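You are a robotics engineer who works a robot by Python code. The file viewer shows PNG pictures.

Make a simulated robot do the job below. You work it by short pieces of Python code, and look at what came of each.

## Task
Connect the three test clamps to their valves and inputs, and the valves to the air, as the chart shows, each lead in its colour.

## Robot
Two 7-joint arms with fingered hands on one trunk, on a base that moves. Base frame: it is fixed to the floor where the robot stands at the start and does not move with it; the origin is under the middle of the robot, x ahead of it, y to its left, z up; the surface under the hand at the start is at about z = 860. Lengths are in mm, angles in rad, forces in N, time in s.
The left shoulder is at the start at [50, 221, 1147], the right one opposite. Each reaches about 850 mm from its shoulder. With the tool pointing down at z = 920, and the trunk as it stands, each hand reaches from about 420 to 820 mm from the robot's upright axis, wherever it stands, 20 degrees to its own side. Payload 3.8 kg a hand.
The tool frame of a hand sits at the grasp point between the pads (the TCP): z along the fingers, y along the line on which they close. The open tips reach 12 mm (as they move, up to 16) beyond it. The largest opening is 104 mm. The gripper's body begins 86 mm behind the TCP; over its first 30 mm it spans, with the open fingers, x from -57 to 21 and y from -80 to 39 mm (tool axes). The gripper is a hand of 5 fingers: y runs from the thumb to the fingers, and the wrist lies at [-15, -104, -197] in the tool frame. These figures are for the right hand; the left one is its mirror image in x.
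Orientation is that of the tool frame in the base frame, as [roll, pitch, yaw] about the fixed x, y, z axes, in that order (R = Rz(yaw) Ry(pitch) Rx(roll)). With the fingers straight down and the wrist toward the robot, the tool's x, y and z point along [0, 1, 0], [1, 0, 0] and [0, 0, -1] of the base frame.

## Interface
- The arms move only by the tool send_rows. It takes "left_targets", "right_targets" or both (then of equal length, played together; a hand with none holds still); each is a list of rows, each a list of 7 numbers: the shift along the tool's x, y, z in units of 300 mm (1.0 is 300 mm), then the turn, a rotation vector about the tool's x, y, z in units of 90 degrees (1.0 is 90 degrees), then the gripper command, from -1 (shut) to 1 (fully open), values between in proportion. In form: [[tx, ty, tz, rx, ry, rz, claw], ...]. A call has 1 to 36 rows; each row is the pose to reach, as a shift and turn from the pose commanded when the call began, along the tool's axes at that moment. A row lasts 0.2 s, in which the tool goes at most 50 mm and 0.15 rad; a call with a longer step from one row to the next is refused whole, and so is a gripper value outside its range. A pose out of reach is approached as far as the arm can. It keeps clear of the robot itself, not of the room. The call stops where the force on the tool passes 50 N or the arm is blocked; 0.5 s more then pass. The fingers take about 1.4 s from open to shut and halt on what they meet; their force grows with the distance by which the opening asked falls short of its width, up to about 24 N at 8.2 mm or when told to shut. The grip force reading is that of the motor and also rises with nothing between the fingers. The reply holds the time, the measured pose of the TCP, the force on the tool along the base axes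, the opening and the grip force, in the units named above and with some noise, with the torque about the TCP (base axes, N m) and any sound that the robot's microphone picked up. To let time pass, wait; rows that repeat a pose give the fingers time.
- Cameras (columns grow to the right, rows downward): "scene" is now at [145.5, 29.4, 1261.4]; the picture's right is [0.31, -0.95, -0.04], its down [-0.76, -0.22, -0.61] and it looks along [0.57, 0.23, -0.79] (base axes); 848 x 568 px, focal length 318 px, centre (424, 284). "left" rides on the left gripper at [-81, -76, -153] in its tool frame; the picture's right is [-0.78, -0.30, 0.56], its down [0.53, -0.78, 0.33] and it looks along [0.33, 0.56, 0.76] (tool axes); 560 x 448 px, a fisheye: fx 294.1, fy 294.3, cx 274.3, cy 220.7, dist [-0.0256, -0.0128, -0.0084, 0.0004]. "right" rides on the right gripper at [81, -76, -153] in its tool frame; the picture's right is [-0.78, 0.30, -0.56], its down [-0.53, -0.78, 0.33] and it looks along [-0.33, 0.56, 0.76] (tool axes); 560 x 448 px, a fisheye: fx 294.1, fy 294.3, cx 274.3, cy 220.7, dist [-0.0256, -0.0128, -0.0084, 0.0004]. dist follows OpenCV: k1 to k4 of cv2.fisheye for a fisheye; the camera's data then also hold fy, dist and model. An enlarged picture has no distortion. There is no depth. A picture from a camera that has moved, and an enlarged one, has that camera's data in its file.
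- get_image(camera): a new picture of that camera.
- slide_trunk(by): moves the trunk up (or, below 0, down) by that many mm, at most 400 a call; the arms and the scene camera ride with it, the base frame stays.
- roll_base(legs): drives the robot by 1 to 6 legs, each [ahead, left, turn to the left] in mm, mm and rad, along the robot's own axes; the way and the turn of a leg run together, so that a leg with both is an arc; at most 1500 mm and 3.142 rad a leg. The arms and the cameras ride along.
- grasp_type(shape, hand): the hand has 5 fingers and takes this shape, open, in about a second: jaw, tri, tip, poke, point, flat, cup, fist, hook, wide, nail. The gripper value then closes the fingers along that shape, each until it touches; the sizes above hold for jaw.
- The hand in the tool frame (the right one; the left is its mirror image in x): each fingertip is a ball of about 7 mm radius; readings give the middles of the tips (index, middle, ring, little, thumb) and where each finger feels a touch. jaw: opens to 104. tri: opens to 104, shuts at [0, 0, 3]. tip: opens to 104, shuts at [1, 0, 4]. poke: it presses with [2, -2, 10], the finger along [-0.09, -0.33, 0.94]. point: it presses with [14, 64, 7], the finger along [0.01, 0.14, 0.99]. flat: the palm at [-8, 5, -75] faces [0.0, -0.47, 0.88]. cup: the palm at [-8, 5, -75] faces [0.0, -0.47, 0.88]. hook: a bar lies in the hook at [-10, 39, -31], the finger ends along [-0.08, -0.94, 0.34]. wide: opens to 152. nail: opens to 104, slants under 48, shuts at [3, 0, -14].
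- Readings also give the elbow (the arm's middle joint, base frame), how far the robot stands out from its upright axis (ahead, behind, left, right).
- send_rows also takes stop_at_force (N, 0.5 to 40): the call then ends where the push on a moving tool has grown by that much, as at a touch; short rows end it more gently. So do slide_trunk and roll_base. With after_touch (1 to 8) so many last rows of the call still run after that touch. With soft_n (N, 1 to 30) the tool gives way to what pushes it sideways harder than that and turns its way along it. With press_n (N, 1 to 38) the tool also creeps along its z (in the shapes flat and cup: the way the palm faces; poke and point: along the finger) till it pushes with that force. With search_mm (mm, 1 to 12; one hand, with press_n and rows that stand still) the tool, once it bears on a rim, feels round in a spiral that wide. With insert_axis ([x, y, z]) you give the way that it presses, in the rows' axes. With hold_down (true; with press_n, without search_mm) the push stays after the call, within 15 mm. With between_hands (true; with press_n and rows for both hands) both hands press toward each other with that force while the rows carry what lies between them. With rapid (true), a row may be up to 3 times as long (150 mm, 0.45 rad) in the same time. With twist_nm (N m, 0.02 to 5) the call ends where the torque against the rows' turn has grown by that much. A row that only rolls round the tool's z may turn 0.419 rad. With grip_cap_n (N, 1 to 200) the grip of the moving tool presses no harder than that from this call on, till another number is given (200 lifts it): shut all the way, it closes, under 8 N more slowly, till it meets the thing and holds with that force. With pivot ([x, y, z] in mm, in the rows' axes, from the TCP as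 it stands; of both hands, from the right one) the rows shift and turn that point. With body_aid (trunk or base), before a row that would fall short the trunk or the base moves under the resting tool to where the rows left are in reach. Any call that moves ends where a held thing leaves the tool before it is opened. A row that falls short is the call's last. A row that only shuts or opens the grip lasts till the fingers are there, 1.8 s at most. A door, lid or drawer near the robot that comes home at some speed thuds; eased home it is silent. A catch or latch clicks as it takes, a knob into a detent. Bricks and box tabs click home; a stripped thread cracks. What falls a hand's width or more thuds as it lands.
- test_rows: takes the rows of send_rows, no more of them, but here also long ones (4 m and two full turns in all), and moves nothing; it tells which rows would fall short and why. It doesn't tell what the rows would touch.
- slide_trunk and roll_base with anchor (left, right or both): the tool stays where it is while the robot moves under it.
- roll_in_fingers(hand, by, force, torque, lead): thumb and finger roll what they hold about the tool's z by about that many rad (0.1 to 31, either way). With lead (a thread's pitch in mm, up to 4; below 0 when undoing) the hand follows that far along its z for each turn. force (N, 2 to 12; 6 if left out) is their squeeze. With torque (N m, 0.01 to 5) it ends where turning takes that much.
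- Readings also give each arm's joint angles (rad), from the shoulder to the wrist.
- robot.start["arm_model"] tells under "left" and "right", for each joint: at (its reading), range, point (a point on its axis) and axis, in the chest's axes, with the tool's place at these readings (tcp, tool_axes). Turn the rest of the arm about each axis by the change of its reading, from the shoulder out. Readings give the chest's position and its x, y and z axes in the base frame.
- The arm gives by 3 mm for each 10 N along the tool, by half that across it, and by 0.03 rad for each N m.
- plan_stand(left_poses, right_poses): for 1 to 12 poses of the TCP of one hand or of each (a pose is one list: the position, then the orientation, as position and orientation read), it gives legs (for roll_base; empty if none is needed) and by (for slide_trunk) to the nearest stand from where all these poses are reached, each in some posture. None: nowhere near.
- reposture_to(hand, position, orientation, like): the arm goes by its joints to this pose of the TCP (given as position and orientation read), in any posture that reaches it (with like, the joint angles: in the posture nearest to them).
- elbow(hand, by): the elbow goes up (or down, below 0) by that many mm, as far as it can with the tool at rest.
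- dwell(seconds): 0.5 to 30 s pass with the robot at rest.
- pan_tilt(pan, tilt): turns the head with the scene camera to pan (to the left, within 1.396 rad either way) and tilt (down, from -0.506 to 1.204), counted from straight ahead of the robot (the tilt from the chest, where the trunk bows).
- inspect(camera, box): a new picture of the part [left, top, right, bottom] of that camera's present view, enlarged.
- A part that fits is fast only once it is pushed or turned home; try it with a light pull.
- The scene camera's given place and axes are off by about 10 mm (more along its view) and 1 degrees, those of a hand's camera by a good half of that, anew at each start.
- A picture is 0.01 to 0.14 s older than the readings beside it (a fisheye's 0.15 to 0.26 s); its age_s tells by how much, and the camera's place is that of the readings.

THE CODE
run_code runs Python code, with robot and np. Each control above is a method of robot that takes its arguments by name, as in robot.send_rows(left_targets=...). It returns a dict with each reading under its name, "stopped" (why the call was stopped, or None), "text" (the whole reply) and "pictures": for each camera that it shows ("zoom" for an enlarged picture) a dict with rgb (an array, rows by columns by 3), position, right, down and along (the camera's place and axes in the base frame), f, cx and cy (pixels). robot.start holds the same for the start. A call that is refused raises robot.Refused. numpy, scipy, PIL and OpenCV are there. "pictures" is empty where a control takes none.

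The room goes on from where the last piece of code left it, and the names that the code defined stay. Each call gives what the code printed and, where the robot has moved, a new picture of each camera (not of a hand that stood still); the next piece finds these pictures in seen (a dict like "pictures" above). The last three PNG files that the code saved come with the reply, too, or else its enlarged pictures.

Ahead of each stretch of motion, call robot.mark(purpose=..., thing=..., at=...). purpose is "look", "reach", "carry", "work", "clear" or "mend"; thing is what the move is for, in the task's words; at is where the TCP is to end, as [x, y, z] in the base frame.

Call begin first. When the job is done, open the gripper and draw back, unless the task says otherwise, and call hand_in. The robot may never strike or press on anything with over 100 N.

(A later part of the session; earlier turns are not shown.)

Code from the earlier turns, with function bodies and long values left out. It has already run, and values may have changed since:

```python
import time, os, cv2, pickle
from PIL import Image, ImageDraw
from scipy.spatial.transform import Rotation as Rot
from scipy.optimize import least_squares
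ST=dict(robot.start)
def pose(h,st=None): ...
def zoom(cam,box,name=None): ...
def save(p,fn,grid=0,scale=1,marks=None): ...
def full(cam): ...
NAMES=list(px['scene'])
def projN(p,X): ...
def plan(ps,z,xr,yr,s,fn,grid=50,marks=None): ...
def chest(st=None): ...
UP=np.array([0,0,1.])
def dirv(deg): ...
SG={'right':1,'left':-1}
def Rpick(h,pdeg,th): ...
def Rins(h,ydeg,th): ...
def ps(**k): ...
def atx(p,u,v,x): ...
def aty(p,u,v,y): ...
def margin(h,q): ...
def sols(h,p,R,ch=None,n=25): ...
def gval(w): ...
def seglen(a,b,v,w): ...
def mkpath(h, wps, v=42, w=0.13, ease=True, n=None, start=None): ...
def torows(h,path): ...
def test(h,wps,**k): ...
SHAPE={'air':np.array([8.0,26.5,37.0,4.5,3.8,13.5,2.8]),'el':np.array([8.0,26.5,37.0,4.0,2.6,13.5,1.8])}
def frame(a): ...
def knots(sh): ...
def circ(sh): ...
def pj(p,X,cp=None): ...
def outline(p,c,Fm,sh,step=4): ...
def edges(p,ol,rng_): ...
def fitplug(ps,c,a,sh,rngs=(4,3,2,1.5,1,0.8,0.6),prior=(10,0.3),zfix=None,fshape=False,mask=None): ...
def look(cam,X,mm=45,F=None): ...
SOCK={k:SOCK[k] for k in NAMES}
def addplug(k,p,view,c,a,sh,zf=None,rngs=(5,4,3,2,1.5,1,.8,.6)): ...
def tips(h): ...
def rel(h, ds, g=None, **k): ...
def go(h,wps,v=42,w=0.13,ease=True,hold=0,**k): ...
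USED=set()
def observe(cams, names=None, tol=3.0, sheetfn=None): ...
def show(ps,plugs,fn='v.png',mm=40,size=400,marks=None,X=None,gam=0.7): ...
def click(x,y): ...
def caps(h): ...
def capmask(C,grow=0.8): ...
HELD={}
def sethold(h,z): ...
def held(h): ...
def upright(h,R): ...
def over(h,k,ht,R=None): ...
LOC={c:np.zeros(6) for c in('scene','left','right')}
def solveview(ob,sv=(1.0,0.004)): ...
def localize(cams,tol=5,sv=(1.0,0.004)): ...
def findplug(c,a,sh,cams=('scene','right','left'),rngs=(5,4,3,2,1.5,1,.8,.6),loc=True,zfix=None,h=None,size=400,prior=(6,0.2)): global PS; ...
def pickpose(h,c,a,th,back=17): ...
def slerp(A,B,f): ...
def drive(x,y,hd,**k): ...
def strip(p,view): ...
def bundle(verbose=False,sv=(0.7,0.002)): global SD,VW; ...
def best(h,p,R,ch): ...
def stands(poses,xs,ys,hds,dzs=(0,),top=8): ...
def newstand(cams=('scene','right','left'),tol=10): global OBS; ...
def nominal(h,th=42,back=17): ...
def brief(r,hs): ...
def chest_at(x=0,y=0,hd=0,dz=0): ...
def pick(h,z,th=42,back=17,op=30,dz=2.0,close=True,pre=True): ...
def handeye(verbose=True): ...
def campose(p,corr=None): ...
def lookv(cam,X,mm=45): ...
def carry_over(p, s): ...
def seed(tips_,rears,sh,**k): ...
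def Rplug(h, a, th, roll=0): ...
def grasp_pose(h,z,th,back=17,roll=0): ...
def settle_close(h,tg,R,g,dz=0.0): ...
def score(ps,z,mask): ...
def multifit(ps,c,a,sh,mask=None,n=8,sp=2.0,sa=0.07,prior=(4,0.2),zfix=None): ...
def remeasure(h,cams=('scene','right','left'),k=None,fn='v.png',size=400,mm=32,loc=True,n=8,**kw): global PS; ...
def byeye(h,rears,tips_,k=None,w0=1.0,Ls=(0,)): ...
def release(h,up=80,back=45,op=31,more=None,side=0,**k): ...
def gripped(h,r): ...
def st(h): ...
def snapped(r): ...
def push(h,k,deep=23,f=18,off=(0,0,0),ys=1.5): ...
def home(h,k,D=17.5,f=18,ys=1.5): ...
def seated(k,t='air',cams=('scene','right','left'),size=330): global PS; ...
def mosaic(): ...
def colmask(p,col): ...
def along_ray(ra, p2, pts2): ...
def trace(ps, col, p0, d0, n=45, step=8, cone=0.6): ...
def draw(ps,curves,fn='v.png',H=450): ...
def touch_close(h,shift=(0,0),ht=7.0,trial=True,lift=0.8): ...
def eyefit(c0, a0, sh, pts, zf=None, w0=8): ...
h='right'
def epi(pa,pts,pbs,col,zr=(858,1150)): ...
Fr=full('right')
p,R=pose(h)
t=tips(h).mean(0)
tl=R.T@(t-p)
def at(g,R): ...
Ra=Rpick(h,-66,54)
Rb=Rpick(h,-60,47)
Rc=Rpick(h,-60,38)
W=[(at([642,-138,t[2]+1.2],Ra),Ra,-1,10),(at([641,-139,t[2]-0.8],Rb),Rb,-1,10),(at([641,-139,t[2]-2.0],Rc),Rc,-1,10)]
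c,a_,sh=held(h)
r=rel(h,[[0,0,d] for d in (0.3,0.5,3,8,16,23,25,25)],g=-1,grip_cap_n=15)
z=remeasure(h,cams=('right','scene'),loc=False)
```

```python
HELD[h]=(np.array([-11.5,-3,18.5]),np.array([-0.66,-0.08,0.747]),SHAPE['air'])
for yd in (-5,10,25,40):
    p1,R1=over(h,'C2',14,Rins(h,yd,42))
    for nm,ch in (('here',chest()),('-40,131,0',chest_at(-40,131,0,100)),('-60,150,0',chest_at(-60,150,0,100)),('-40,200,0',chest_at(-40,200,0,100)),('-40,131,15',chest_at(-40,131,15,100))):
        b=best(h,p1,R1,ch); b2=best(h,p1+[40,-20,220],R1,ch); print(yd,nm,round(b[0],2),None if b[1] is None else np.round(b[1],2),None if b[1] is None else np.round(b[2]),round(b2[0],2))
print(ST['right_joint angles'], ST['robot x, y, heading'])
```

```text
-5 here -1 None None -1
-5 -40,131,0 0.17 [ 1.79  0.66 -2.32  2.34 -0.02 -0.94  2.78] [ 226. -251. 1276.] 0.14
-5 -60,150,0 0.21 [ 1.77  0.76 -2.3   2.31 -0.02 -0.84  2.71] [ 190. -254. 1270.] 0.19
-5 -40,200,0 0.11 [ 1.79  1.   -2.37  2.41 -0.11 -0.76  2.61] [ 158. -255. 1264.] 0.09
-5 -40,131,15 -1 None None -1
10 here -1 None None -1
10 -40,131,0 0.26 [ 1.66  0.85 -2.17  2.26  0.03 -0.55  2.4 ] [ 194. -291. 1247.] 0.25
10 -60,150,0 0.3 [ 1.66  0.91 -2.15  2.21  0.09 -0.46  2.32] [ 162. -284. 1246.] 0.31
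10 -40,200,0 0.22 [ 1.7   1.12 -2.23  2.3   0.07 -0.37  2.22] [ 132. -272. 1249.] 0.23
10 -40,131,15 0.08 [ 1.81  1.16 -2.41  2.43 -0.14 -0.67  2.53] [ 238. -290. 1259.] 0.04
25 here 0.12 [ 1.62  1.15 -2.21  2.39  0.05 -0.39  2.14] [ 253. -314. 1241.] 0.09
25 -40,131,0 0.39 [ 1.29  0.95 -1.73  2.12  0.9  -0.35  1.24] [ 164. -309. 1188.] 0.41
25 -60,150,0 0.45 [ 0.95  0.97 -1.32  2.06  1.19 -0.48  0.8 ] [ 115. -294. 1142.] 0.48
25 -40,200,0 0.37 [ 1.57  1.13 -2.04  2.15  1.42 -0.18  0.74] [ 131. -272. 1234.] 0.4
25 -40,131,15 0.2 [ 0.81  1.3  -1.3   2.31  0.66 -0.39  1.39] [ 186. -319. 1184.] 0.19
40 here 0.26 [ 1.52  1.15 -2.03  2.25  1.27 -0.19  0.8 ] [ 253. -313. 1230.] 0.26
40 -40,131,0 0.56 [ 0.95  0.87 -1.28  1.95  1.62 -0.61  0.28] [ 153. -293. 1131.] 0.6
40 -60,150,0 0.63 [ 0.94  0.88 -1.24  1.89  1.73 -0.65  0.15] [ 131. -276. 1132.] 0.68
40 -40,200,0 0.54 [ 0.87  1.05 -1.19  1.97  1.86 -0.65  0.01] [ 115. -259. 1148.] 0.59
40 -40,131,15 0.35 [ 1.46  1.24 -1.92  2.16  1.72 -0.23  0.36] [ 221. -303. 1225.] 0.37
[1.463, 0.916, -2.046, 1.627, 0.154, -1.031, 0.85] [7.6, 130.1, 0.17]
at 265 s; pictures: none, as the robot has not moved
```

```python
robot.mark(purpose='carry',thing='blue lead',at=pose(h)[0].tolist())
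r=drive(-45,133,0,anchor='right'); brief(r,[h]); st(h); print(r.get('right_touch'))
newstand(('scene','left'))
z=remeasure(h,cams=('right',),loc=False,n=4)
```

```text
base [-42.0, 134.0, 0.001] took 2.2 None None
right t 267.5 p [642.7, -137.7, 893.7] F [0.4, -0.7, -0.7] w 7.0 g 15.1 q [1.42, 0.53, -1.98, 1.17, 0.28, -0.81, 0.7]
    {'right_touch': [[2.6, 6.3, 3.9], None, None, None, [-3.4, -7.8, 3.2]]}
  tips [4.2, 9.8, 4.1] [-4.3, -12.1, 2.6]
[[2.6, 6.3, 3.9], None, None, None, [-3.4, -7.8, 3.2]]
[('scene', 15), ('left', 13)]
scene [ 0.19  9.32 -6.82] [-0.58  0.22  0.35]
left [2.75 2.02 8.33] [-0.26 -0.28  0.28]
right [-3.46  5.39  1.94] [-0.02 -0.1  -0.34]
O2 [390.22 169.43 918.16] plug z 865.3571666230309 stands {0: [-0.4, 0.59, 0.0], 1: [-0.56, -2.35, -0.05], 2: [-0.25, 0.21, -0.0], 3: [-0.69, -0.54, -0.02], 4: [0.11, -0.22, 0.02], 5: [-2.8, 0.08, -0.02], 6: [-0.77, -0.14, 0.05], 7: [0.0, 0.0, 0.0]}
scores [(33, 0.0), (33, 0.2), (33, 0.4), (33, 0.2)]
tool face [-12.58   1.05  20.26] axis [-0.67  0.06  0.74] | base axis [ 0.55 -0.83  0.06] fit [(55, 0.04)]
at 268 s; pictures: scene, left, v.png
```

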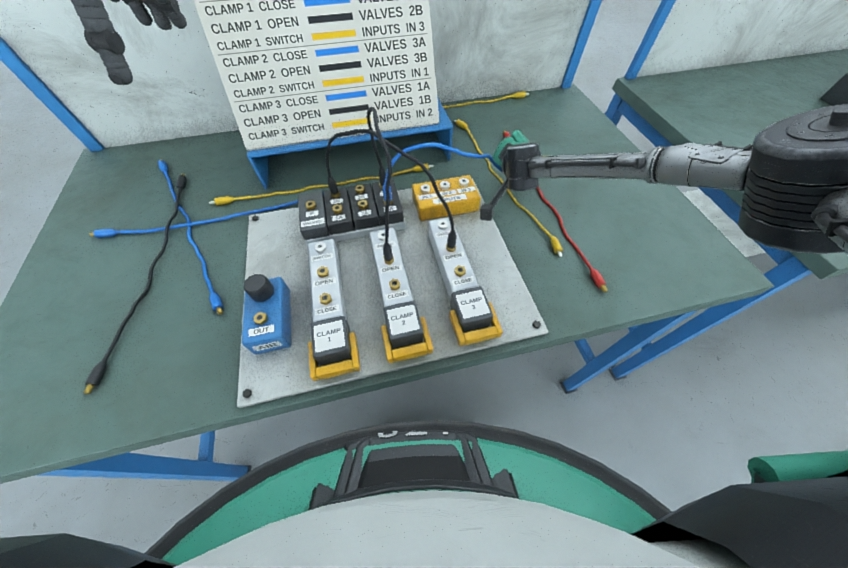

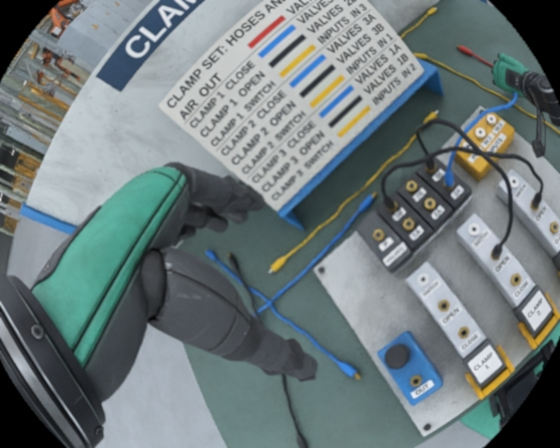

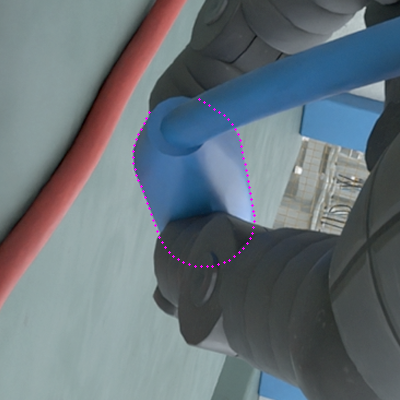

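```python
localize(['scene','left'])
a=zoom('scene',[270,80,570,281]); a['vw']=LOC['scene'].copy()
b=zoom('left',[350,90,560,300]); b['vw']=LOC['left'].copy()
save(a,'a.png'); save(b,'b.png')
```

```text
scene n=15 was 0.48 now 0.05/0.15 ; left n=13 was 0.91 now 0.04/0.11
at 268 s; pictures: a.png, b.png
```

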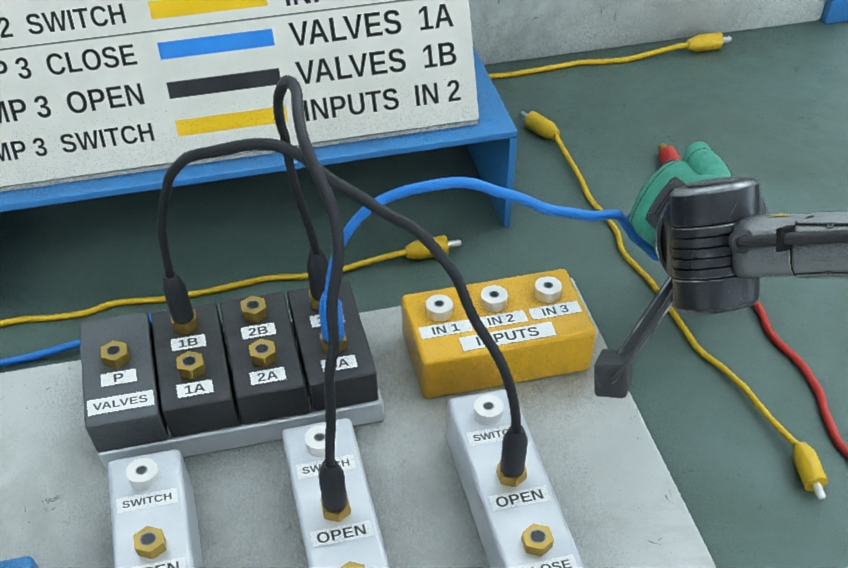

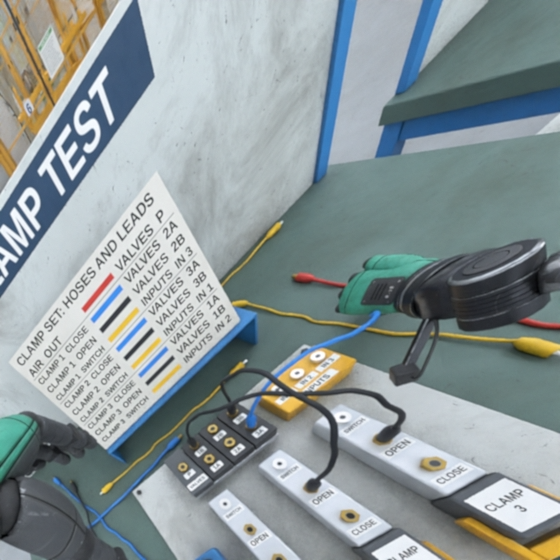

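```python
b=lookv('left',np.array([480,165,1030.]),mm=110); save(b,'b.png')
def dpl(Q,L):
    A,B=L[:-1],L[1:]; d=B-A; t=np.clip(((Q[:,None]-A)*d).sum(-1)/np.maximum((d*d).sum(-1),1e-9),0,1)
    return np.linalg.norm(Q[:,None]-(A+t[...,None]*d),axis=-1).min(1)
def arch(A,B,views=(),L=420,n=21,init=None,wb=0.25):
    A=np.array(A,float);B=np.array(B,float); t=np.linspace(0,1,n+1)[:,None]; D=np.linalg.norm(B-A)
    X0=init if init is not None else A+(B-A)*(0.5-0.5*np.cos(np.pi*t))+UP*np.sin(np.pi*t)**0.8*np.sqrt(max(L*L-D*D,100))/2.3
    def mk(x): return np.vstack([A,x.reshape(-1,3),B])
    def f(x):
        X=mk(x); Xe=np.vstack([A-UP*L/n,X,B-UP*L/n]); e=[np.linalg.norm(np.diff(X,axis=0),axis=1)-L/n,(wb*np.diff(Xe,2,axis=0)*np.r_[0.3,np.ones(n-1),0.3][:,None]).ravel()]
        for p,pl in views:
            pl=np.array(pl,float); u,v=projN(p,X); U=np.c_[u,v].astype(float) if False else np.array([pj(p,q) for q in X]); sc=p['f']/np.linalg.norm(X.mean(0)-p['position'])
            e.append(0.5*dpl(pl,U)/sc)
        return np.concatenate(e)
    s=least_squares(f,X0[1:-1].ravel(),max_nfev=60); X=mk(s.x); return X
ARCH={}
def rear(k): return SOCK[k]+[0,0,37]
v1=[(172,270),(165,210),(175,168),(210,151),(270,145),(320,170),(370,203),(415,228),(455,275),(480,330),(507,375),(517,420)]
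v2=[(331,455),(332,380),(333,300),(337,220),(322,180),(303,140),(296,95),(286,80),(279,105),(288,160),(303,210),(316,250)]
ARCH['O3-1B']=arch(rear('O3'),rear('1B'),[(a,v1)]); ARCH['O2-3B']=arch(rear('O2'),rear('3B'),[(a,v2)])
for k,X in ARCH.items(): print(k,np.round(X[::3]).tolist())
draw([a,b],list(ARCH.values()),H=560)
```

```text
O3-1B [[411.0, 56.0, 955.0], [419.0, 73.0, 1012.0], [436.0, 101.0, 1062.0], [458.0, 148.0, 1090.0], [491.0, 196.0, 1094.0], [521.0, 240.0, 1066.0], [546.0, 265.0, 1018.0], [559.0, 277.0, 961.0]]
O2-3B [[390.0, 169.0, 955.0], [396.0, 162.0, 1015.0], [412.0, 159.0, 1072.0], [448.0, 174.0, 1116.0], [505.0, 175.0, 1118.0], [540.0, 174.0, 1070.0], [557.0, 163.0, 1014.0], [577.0, 178.0, 961.0]]
at 268 s; pictures: b.png, v.png
```

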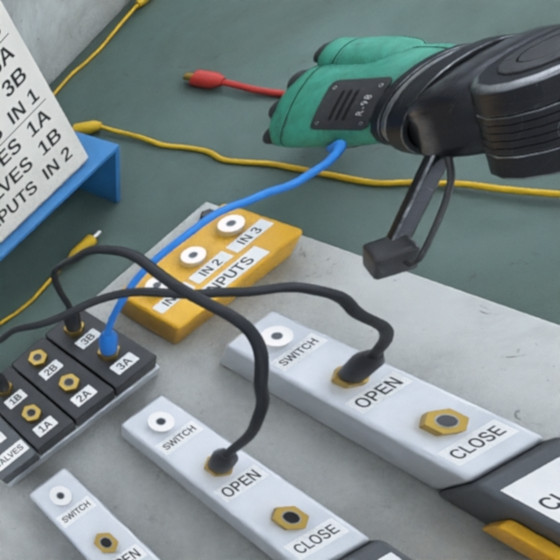

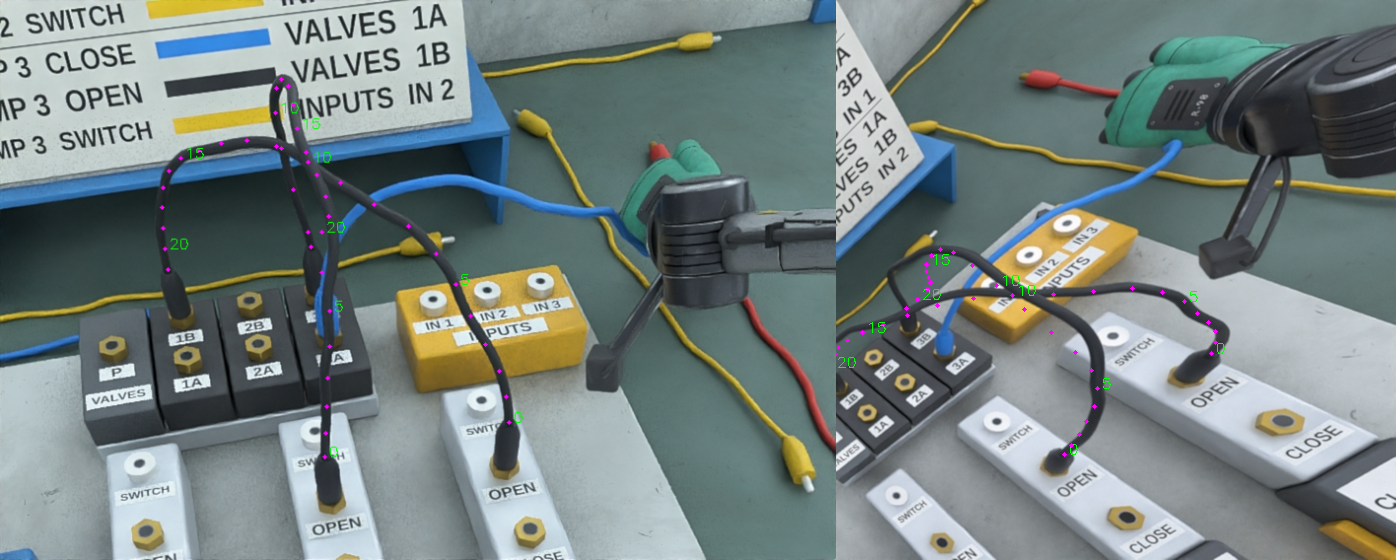

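```python
v2b=[(225,460),(258,425),(264,350),(240,312),(190,288),(140,260),(95,250),(58,268),(62,295),(73,315)]
v1b=[(378,355),(384,330),(345,300),(300,288),(210,293),(130,293),(60,318),(5,338)]
ARCH['O3-1B']=arch(rear('O3'),rear('1B'),[(a,v1),(b,v1b)]); ARCH['O2-3B']=arch(rear('O2'),rear('3B'),[(a,v2),(b,v2b)])
def handcaps(h,w=10):
    s=SG[h]; i=np.array([0,w/2+7,4.]); t=np.array([0,-w/2-7,3.]); m=np.array([s,1,1.])
    C=[('i',i+[0,1,1],i+[2,14,-14],8),('i',i+[2,14,-14],np.array([5,36+w/4,-31]),9),('i',np.array([5,36+w/4,-31]),np.array([8,25,-78]),11),
       ('t',t+[0,-1,1],t+[0,-16,-14],8.5),('t',t+[0,-16,-14],t+[0,-28,-36],11),('t',t+[0,-28,-36],np.array([0,-48,-90]),18),
       ('k',[-8.4,-4,-47],[-10,22,-35],9),('k',[-10,22,-35],[-12,25,-80],11),('k',[-25,-8,-56],[-29,18,-42],9),('k',[-29,18,-42],[-31,22,-84],11),('k',[-36,-8,-62],[-46,10,-52],8),('k',[-46,10,-52],[-48,12,-90],10),
       ('p',[6,20,-84],[0,-50,-135],17),('p',[-18,20,-86],[-15,-50,-135],17),('p',[-42,10,-92],[-30,-50,-135],17),
       ('w',[-15,-62,-148],[-15,-104,-197],40),('c',[20,-70,-160],[88,-91,-162],9),('c',[88,-91,-162],[88,-91,-163],21)]
    return [(n,np.array(p_,float)*m,np.array(q_,float)*m,r) for n,p_,q_,r in C]
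def handsph(h,w=10):
    S=[];N=[]
    for n,p_,q_,r in handcaps(h,w):
        k=max(int(np.linalg.norm(q_-p_)/(0.7*r))+1,2)
        for f in np.linspace(0,1,k): S.append(np.r_[p_+f*(q_-p_),r]); N.append(n)
    return np.array(S),N
S,N=handsph('right'); p,R=pose('right'); X=p+S[:,:3]@R.T
T=[]
for pic in (a,b,Fr:=full('right')):
    im=np.asarray(pic['rgb']).astype(np.uint8).copy()
    if pic is Fr: pic['vw']=np.zeros(6); pic['bytool']=True
    for x,r in zip(X,S[:,3]):
        dist=np.linalg.norm(x-pic['position'])
        if dist<60: continue
        u=pj(pic,x); cv2.circle(im,(int(u[0]),int(u[1])),int(r*pic['f']/dist),(255,0,255),1)
    T.append(cv2.resize(im,(int(im.shape[1]*520/im.shape[0]),520)))
Image.fromarray(np.hstack([T[0][:,450:],T[1],T[2][:,250:]])).save('v.png')
for k,X in ARCH.items(): print(k,np.round(X[::3]).tolist())
```

```text
O3-1B [[411.0, 56.0, 955.0], [416.0, 72.0, 1012.0], [436.0, 100.0, 1061.0], [462.0, 147.0, 1085.0], [496.0, 194.0, 1091.0], [526.0, 239.0, 1065.0], [552.0, 265.0, 1019.0], [559.0, 277.0, 961.0]]
O2-3B [[390.0, 169.0, 955.0], [392.0, 161.0, 1019.0], [405.0, 159.0, 1082.0], [443.0, 170.0, 1127.0], [504.0, 175.0, 1118.0], [550.0, 175.0, 1075.0], [584.0, 175.0, 1022.0], [577.0, 178.0, 961.0]]
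at 268 s; pictures: v.png
```

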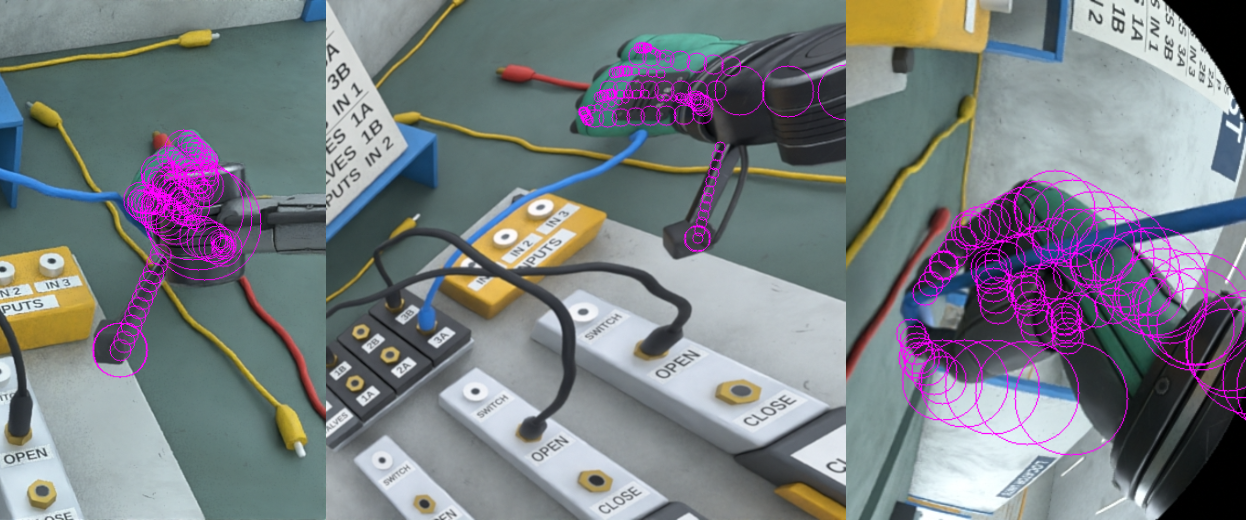

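```python
def dens(X,k=4): return np.vstack([X[i]+(X[i+1]-X[i])*f for i in range(len(X)-1) for f in np.arange(k)/k]+[X[-1:]])
def obst(skip=()):
    O=[];L=[]
    for k,X in ARCH.items():
        if k in skip: continue
        for q in dens(X): O.append(np.r_[q,2.7]); L.append(k)
    for k in NAMES:
        if k in skip: continue
        for dz in ((-8,8,20,30) if k in USED else (-8,)): O.append(np.r_[SOCK[k]+[0,0,dz],8.5 if dz<25 else 6]); L.append(k if dz>0 else 'nut'+k)
    return np.array(O),L
def clear(h,p,R,w=10,skip=(),top=3):
    S,N=handsph(h,w); X=p+S[:,:3]@R.T; O,L=obst(skip); D=np.linalg.norm(X[:,None]-O[None,:,:3],axis=-1)-S[:,3:4]-O[None,:,3]
    res={}
    for j in np.argsort(D.min(0)):
        if L[j] not in res: res[L[j]]=(N[D[:,j].argmin()],int(round(D[:,j].min())))
        if len(res)>=top: break
    return res
HELD[h]=(np.array([-12,-1,19.5]),np.array([-0.67,0.0,0.742]),SHAPE['air'])
for yd in (-15,-5,5,15,25):
    p1,R1=over(h,'C2',-13,Rins(h,yd,42)); print(yd,round(best(h,p1,R1,chest())[0],2),clear(h,p1,R1,skip=('C2',)),clear(h,p1+[0,0,60],R1,skip=('C2',)))
p1,R1=over(h,'C2',14,Rins(h,5,42)); p0,R0=pose(h)
Ra=slerp(R0,R1,0.25) if False else R0@Rot.from_rotvec(0.3*Rot.from_matrix(R0.T@R1).as_rotvec()).as_matrix()
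def rmix(A,B,f): return A@Rot.from_rotvec(f*Rot.from_matrix(A.T@B).as_rotvec()).as_matrix()
print('turn',np.degrees(Rot.from_matrix(R0.T@R1).magnitude()))
W=[(p0+[-5,5,60],rmix(R0,R1,0.12),-1,25),([590,-70,1070],rmix(R0,R1,0.5),-1,35),([490,20,1160],rmix(R0,R1,0.85),-1,35),([400,80,1165],R1,-1,35),([330,125,1110],R1,-1,35),(p1+[-12,-8,60],R1,-1,30),(p1,R1,-1,18)]
for q in mkpath(h,W)[::2]:
    c_=q[0]+q[1]@(HELD[h][0]-37*HELD[h][1]); print(np.round(q[0]),round(np.linalg.norm(c_-rear('3A'))),clear(h,q[0],q[1],top=2,skip=('C2',)))
print(test(h,W))
```

```text
-15 0.22 {'O2': ('i', 24), 'O2-3B': ('i', 29), 'nutO2': ('i', 34)} {'O2-3B': ('i', 26), 'O2': ('i', 51), 'O3-1B': ('i', 57)}
-5 0.25 {'O2': ('i', 20), 'O2-3B': ('i', 23), 'nutO2': ('i', 33)} {'O2-3B': ('i', 19), 'O2': ('i', 50), 'O3-1B': ('p', 54)}
5 0.31 {'O2-3B': ('i', 15), 'O2': ('i', 16), 'nutO2': ('i', 32)} {'O2-3B': ('i', 11), 'O3-1B': ('p', 42), 'O2': ('i', 50)}
15 0.38 {'O2-3B': ('i', 8), 'O2': ('i', 11), 'O3-1B': ('p', 21)} {'O2-3B': ('i', 4), 'O3-1B': ('k', 29), 'O2': ('i', 50)}
25 0.48 {'O2-3B': ('i', 1), 'O2': ('i', 7), 'O3-1B': ('p', 10)} {'O2-3B': ('i', 0), 'O3-1B': ('p', 16), 'O2': ('i', 50)}
turn 96.52536216576051
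[ 642. -137.  907.] 317 {'nutS3': ('c', 68), 'O3': ('c', 72)}
[ 637. -131.  956.] 305 {'O3-1B': ('c', 85), 'O3': ('c', 97)}
[ 618. -106. 1002.] 278 {'O3-1B': ('c', 96), 'nutIN3': ('i', 135)}
[ 599.  -81. 1049.] 263 {'O3-1B': ('c', 138), 'nutIN3': ('i', 148)}
[ 567.  -49. 1091.] 251 {'nutIN3': ('i', 171), 'O3-1B': ('t', 174)}
[ 524.  -11. 1129.] 248 {'O3-1B': ('t', 138), 'O2-3B': ('i', 172)}
[ 478.   28. 1161.] 258 {'O3-1B': ('t', 111), 'O2-3B': ('t', 135)}
[ 421.   66. 1164.] 263 {'O3-1B': ('i', 87), 'O2-3B': ('i', 92)}
[ 369.  100. 1141.] 262 {'O2-3B': ('i', 64), 'O3-1B': ('i', 79)}
[ 329.  128. 1099.] 257 {'O2-3B': ('i', 54), 'O3-1B': ('i', 78)}
[ 326.  143. 1042.] 229 {'O2-3B': ('i', 31), 'O3-1B': ('i', 62)}
[ 331.  151. 1002.] 210 {'O2-3B': ('i', 19), 'O3-1B': ('p', 49)}
[336. 155. 973.] 199 {'O2-3B': ('i', 13), 'O2': ('i', 32)}
every row is in reach
right fingertips at the last pose, as now bent (base frame): [[347.0, 162.0, 968.0], [338.0, 111.0, 1006.0], [338.0, 93.0, 999.0], [338.0, 81.0, 995.0], [325.0, 152.0, 963.0]]
at 268 s; pictures: scene
```

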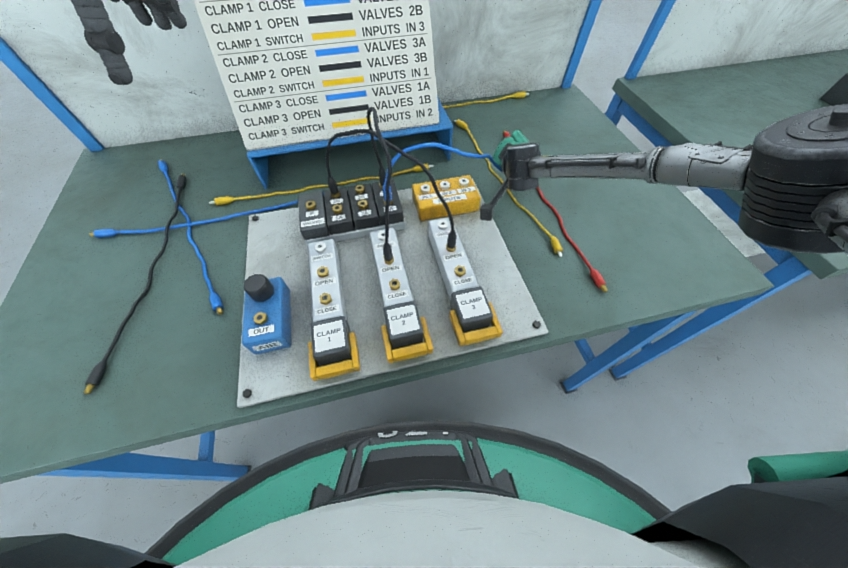

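```python
p1,R1=over(h,'C2',14,Rins(h,2,42))
W=[(p0+[-5,5,60],rmix(R0,R1,0.12),-1,25),([590,-70,1070],rmix(R0,R1,0.5),-1,35),([490,20,1155],rmix(R0,R1,0.85),-1,35),([400,80,1160],R1,-1,35),([330,125,1105],R1,-1,35),(p1+[-12,-8,60],R1,-1,30),(p1,R1,-1,18)]
robot.mark(purpose='carry',thing='blue lead',at=p1.tolist())
r=go(h,W,hold=2); st(h); print(r.get('right_touch'))
if r.get('right_touch'): z=remeasure(h,k='C2')
```

```text
right t 273.2 p [335.3, 156.3, 969.4] F [-0.6, -0.5, 1.1] w 6.6 g 15.0 q [1.2, 0.93, -1.7, 2.29, 0.28, -0.75, 2.05]
    {'right_touch': [[2.9, 5.5, 4.0], None, None, None, [-3.7, -7.4, 2.9]]}
  err [-1.91  0.91  1.73] [0.09 0.07 0.14]
  tips [4.2, 9.8, 4.1] [-6.1, -11.3, 2.2]
[[2.9, 5.5, 4.0], None, None, None, [-3.7, -7.4, 2.9]]
scene n=11 was 0.51 now 0.09/0.22 ; right n=9 was 1.20 now 0.05/0.19 ; left n=11 was 1.24 now 0.08/0.16
scores [(97, 0.0), (96, 0.2), (96, 0.2), (85, 1.5), (81, 2.1)]
tool face [-11.94   1.12  18.51] axis [-0.63  0.16  0.76] | base axis [ 0.16  0.06 -0.99] fit [(62, 0.16), (59, 0.07), (76, 0.08)]
tip - socket [ 2.24  1.13 16.69]
at 273 s; pictures: scene, right, v.png
```

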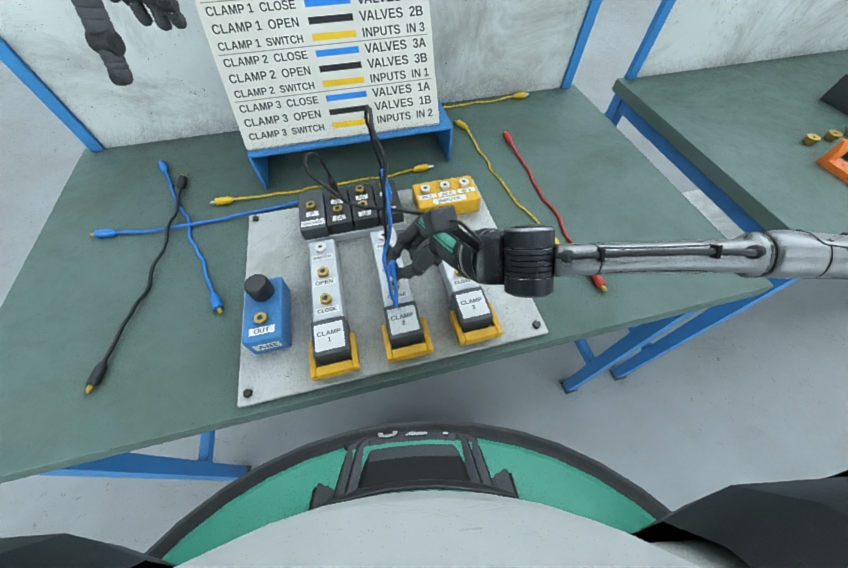

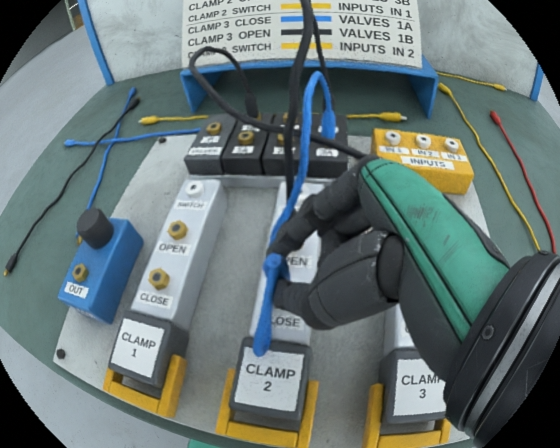

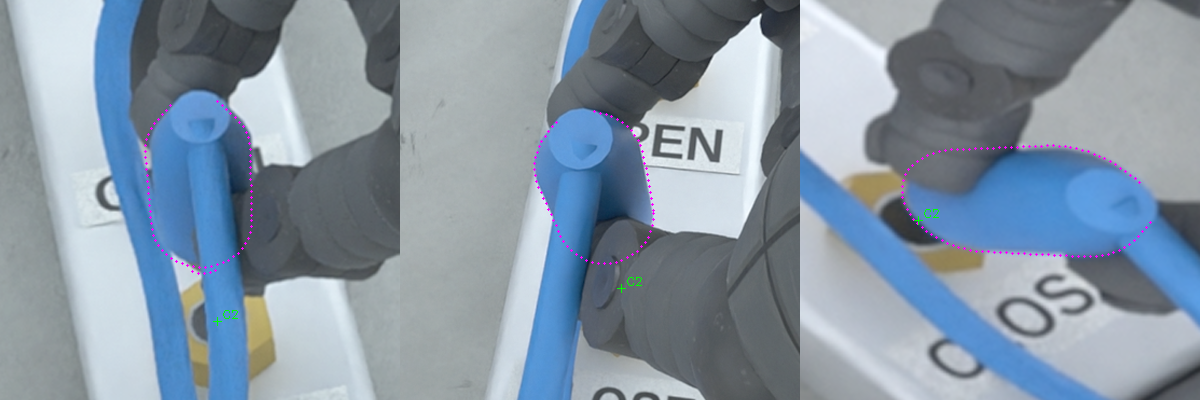

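```python
p1,R1=over(h,'C2',5)
print(clear(h,p1-[0,0,18],R1,skip=('C2','O3-1B')))
robot.mark(purpose='carry',thing='blue lead',at=p1.tolist())
r=go(h,[(p1,R1,-1,6)],w=0.07,hold=2); st(h)
z=remeasure(h,k='C2')
```

```text
{'O2': ('i', 12), 'O2-3B': ('i', 13), 'nutO2': ('i', 28)}
right t 274.5 p [341.0, 155.3, 956.6] F [0.1, -0.7, -0.5] w 6.6 g 15.6 q [1.33, 0.86, -1.75, 2.21, 0.59, -0.76, 1.96]
    {'right_touch': [[2.9, 6.1, 3.4], None, None, None, [-3.7, -8.3, 2.3]]}
  err [ 2.45 -1.81 -1.34] [-0.25 -0.17  0.04]
  tips [4.2, 9.8, 4.1] [-6.1, -11.3, 2.2]
scene n=10 was 0.50 now 0.05/0.14 ; right n=8 was 0.81 now 0.04/0.07 ; left n=11 was 1.21 now 0.07/0.17
scores [(105, 0.0), (105, 0.2), (105, 0.1), (104, 0.9), (104, 0.5)]
tool face [-10.56   1.04  18.44] axis [-0.62  0.17  0.76] | base axis [ 0.02 -0.01 -1.  ] fit [(75, 0.14), (59, 0.07), (78, 0.01)]
tip - socket [ 2.77 -0.95  4.57]
at 275 s; pictures: scene, right, v.png
```

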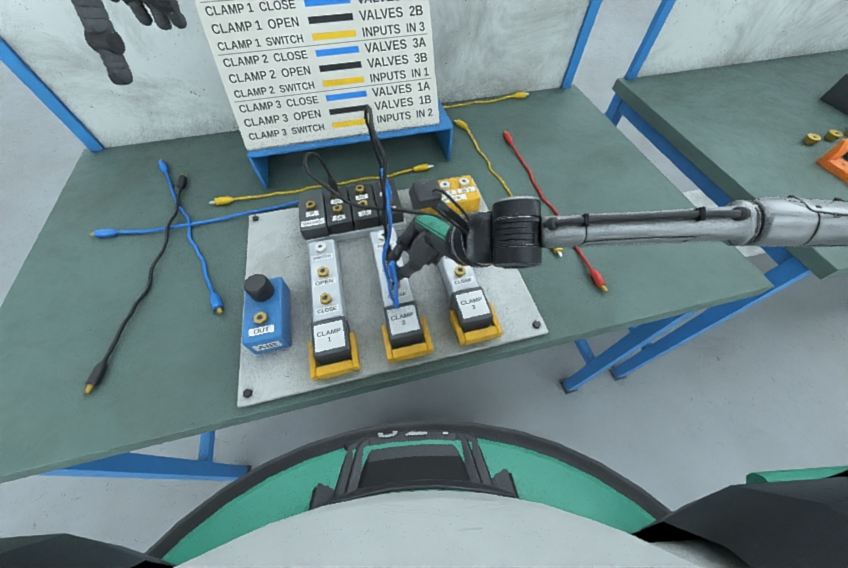

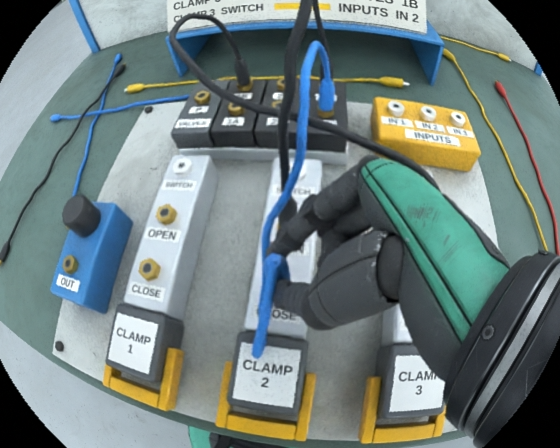

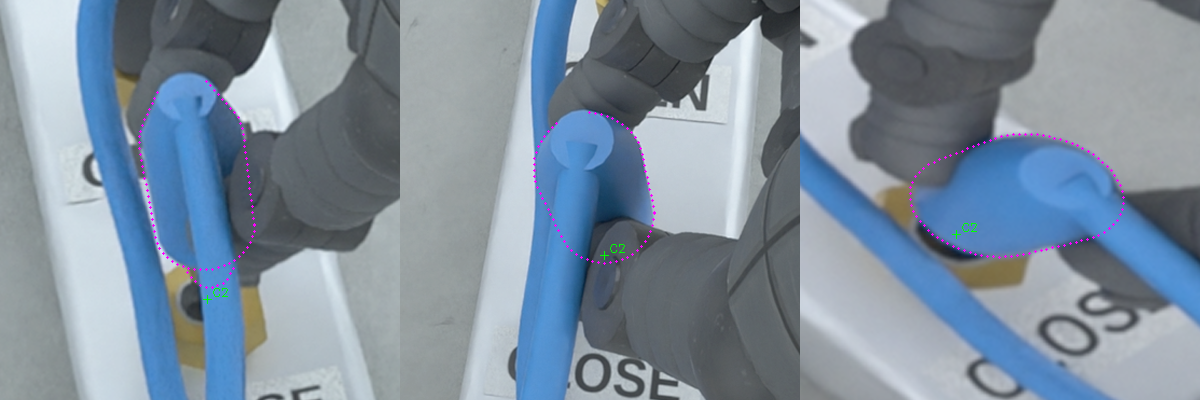

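```python
r=push(h,'C2'); print(r.get('right_touch')); seated('C2')
```

```text
right t 276.2 p [338.6, 158.9, 949.7] F [-0.3, -0.2, 3.2] w 7.1 g 15.0 q [1.31, 0.86, -1.75, 2.19, 0.58, -0.74, 1.96]
    {'right_touch': [[3.6, 6.0, 4.0], None, None, None, [-4.2, -8.1, 3.5]]}
  tip-socket by reading [-0.14  3.01 -2.26]
right t 278.1 p [338.0, 156.1, 937.0] F [0.1, -2.1, 15.9] w 7.2 g 14.7 q [1.27, 0.86, -1.75, 2.17, 0.53, -0.72, 1.96]
    {'right_touch': [[2.0, 6.4, 3.6], None, None, None, [-3.8, -8.4, 2.5]], 'heard': 'snap'}
  tip-socket by reading [ -0.46   0.45 -14.95] HEARD snap torque [0.01, 0.01, 0.02]
  tips [5.0, 8.7, 4.3] [-5.1, -12.9, 2.3]
[[2.0, 6.4, 3.6], None, None, None, [-3.8, -8.4, 2.5]]
scene n=10 was 0.53 now 0.04/0.14 ; right n=11 was 0.49 now 0.04/0.21 ; left n=12 was 1.00 now 0.07/0.14
at 278 s; pictures: scene, right, v.png
```

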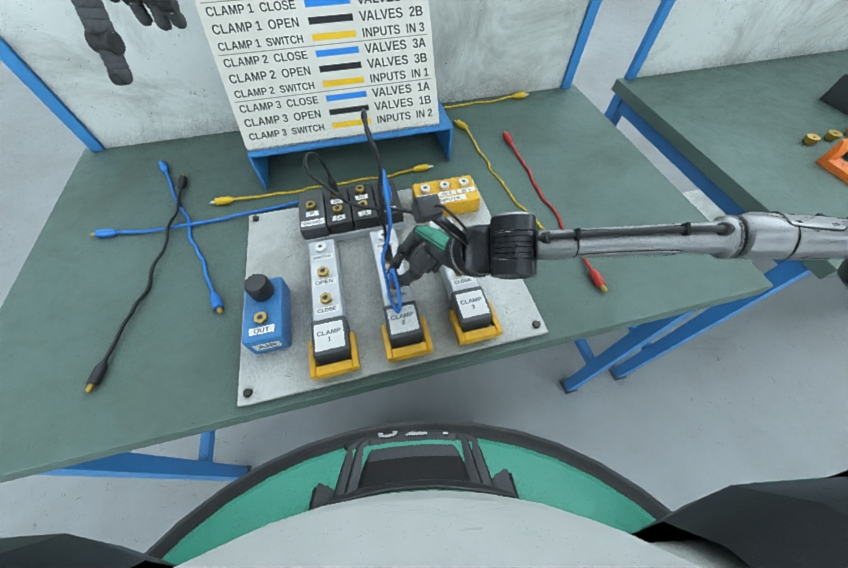

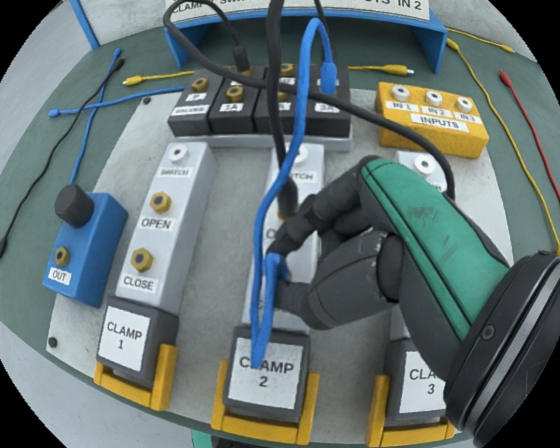

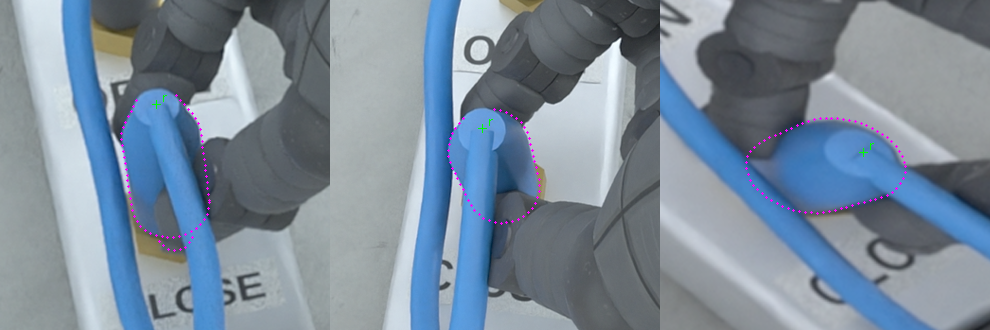

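```python
import time as _t
MS=mosaic(); plan(MS,865,(250,1100),(-450,300),1.2,'c.png')
z=findplug(np.array([440,-158,865.4]),dirv(188),SHAPE['el'],cams=('scene','right','left'),zfix=865.4,rngs=(8,6,4,3,2,1.5,1,.8,.6),prior=(12,0.3))
```

```text
scene n=10 was 0.53 now 0.03/0.11 ; right n=11 was 0.49 now 0.04/0.22 ; left n=12 was 1.02 now 0.04/0.14
face [ 445.78 -157.3   870.38] axis [-0.82  0.37  0.43] deg 156.0 [(48, 0.23), (89, 0.24)]
at 278 s; pictures: c.png, v.png
```

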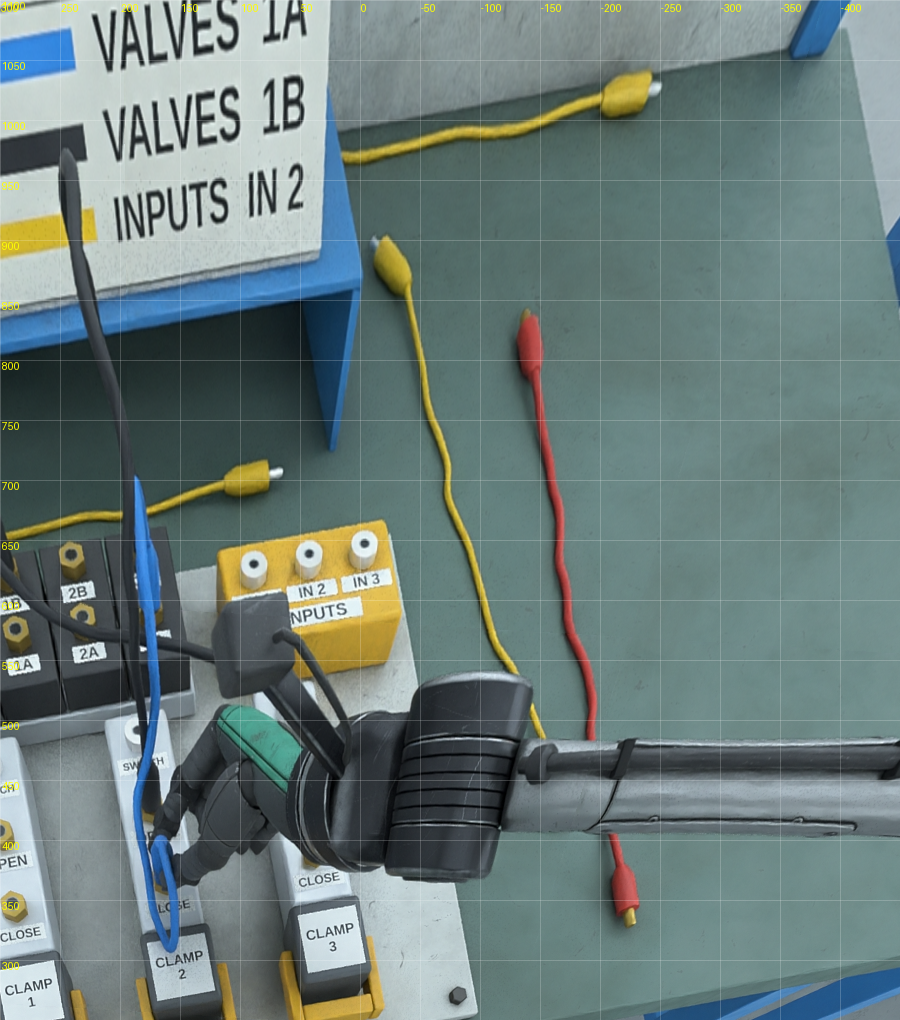

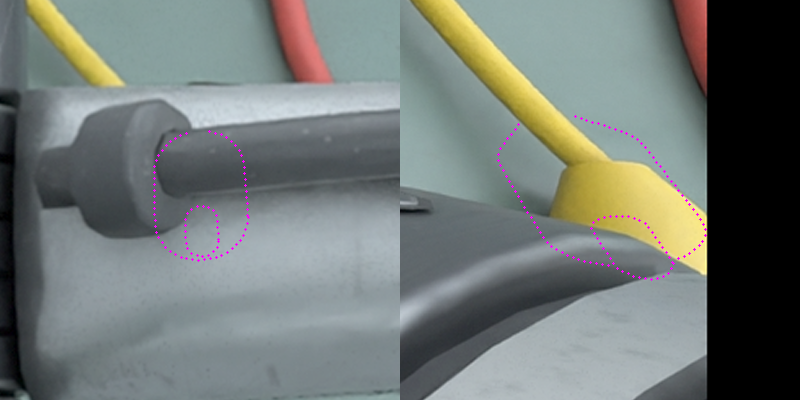

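```python
zY=(np.array([427,-157,865.4]),dirv(182),SHAPE['el'])
tg,Rg,g=grasp_pose(h,zY,41,17); p0,R0=pose(h)
print(best(h,tg,Rg,chest()))
W=[(p0+[-10,-45,90],R0),([370,-60,1060],rmix(R0,Rg,0.4)),(tg+[0,0,90],Rg),(tg+[0,0,12],Rg)]
print(test(h,W))
for yd in (-40,-20,0):
  for B in ([400,-170,1050],[420,-100,1100],[380,0,1130]):
    print(yd,B,np.round(best('left',B,Rins('left',yd,42),chest())[0],2))
for hd in (180,150,90,60,30,0,-40):
  print(hd,[round(best(h,[x,y,1480],Rpick(h,hd,th),chest())[0],2) for (x,y) in ((400,-170),(420,-100)) for th in (41,10,-20)])
```

```text
(-1, None, None)
right hand would fall short: row 20, 21, 22 (row 20: joint 3, 6 at its end (1 is at the shoulder); short by 40.0 mm and 0.017 rad; the last pose is in reach with the trunk moved by -150.0 mm; with body_aid the robot looks for a place from which the rows are in reach)
right fingertips at the last pose, as now bent (base frame): [[444.0, -165.0, 868.0], [483.0, -152.0, 918.0], [477.0, -150.0, 935.0], [473.0, -149.0, 947.0], [439.0, -143.0, 876.0]]
-40 [400, -170, 1050] 0.32
-40 [420, -100, 1100] 0.48
-40 [380, 0, 1130] 0.78
-20 [400, -170, 1050] 0.36
-20 [420, -100, 1100] 0.56
-20 [380, 0, 1130] 0.55
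0 [400, -170, 1050] 0.32
0 [420, -100, 1100] 0.54
0 [380, 0, 1130] 0.42
180 [-1, -1, -1, -1, -1, -1]
150 [-1, -1, -1, -1, -1, -1]
90 [-1, -1, -1, -1, -1, -1]
60 [-1, np.float64(0.1), np.float64(0.43), -1, np.float64(0.22), np.float64(0.6)]
30 [np.float64(0.2), np.float64(0.47), np.float64(0.75), np.float64(0.32), np.float64(0.45), np.float64(0.65)]
0 [np.float64(0.45), np.float64(0.58), np.float64(0.34), np.float64(0.46), np.float64(0.52), np.float64(0.27)]
-40 [np.float64(0.45), np.float64(0.35), np.float64(0.07), np.float64(0.45), np.float64(0.39), np.float64(0.13)]
at 278 s; pictures: scene
```

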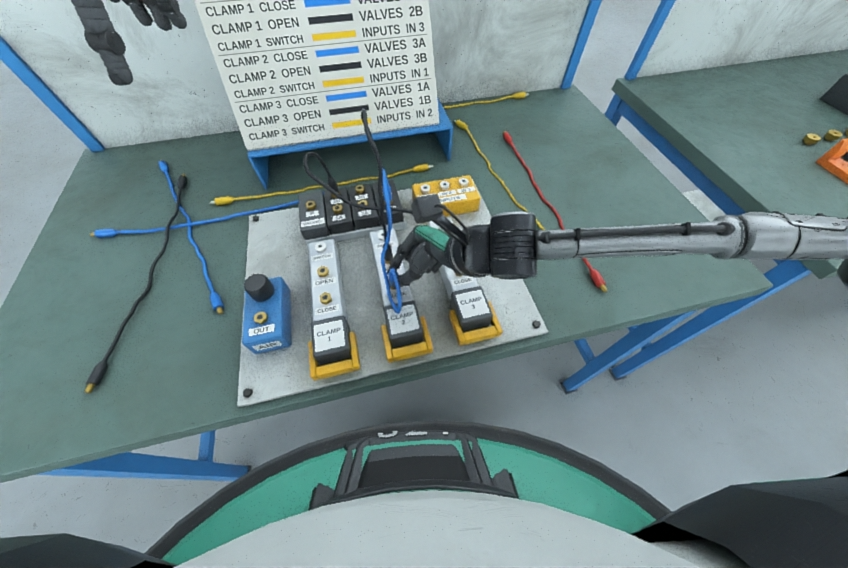

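```python
p0,R0=pose(h)
Rr=Rins('right',15,42)
r=release(h,up=95,back=45,side=-12,more=[([340,20,1170],Rr,gval(31),35)],hold=2)
localize(['scene','right','left'])
robot_t=ST['time']
a=zoom('scene',[240,80,600,321]); a['vw']=LOC['scene'].copy(); save(a,'a.png')
MS=mosaic(); plan(MS,865,(150,1000),(0,950),1.0,'c.png')
```

```text
right t 282.0 p [339.5, 20.9, 1174.0] F [-0.2, 0.1, 0.6] w 30.2 g 0.2 q [1.72, 1.44, -1.5, 2.31, 1.84, -0.78, 0.82]
scene n=12 was 0.52 now 0.06/0.12 ; right n=9 was 2.74 now 0.05/0.15 ; left n=10 was 1.07 now 0.06/0.16
at 282 s; pictures: scene, right, a.png, c.png
```

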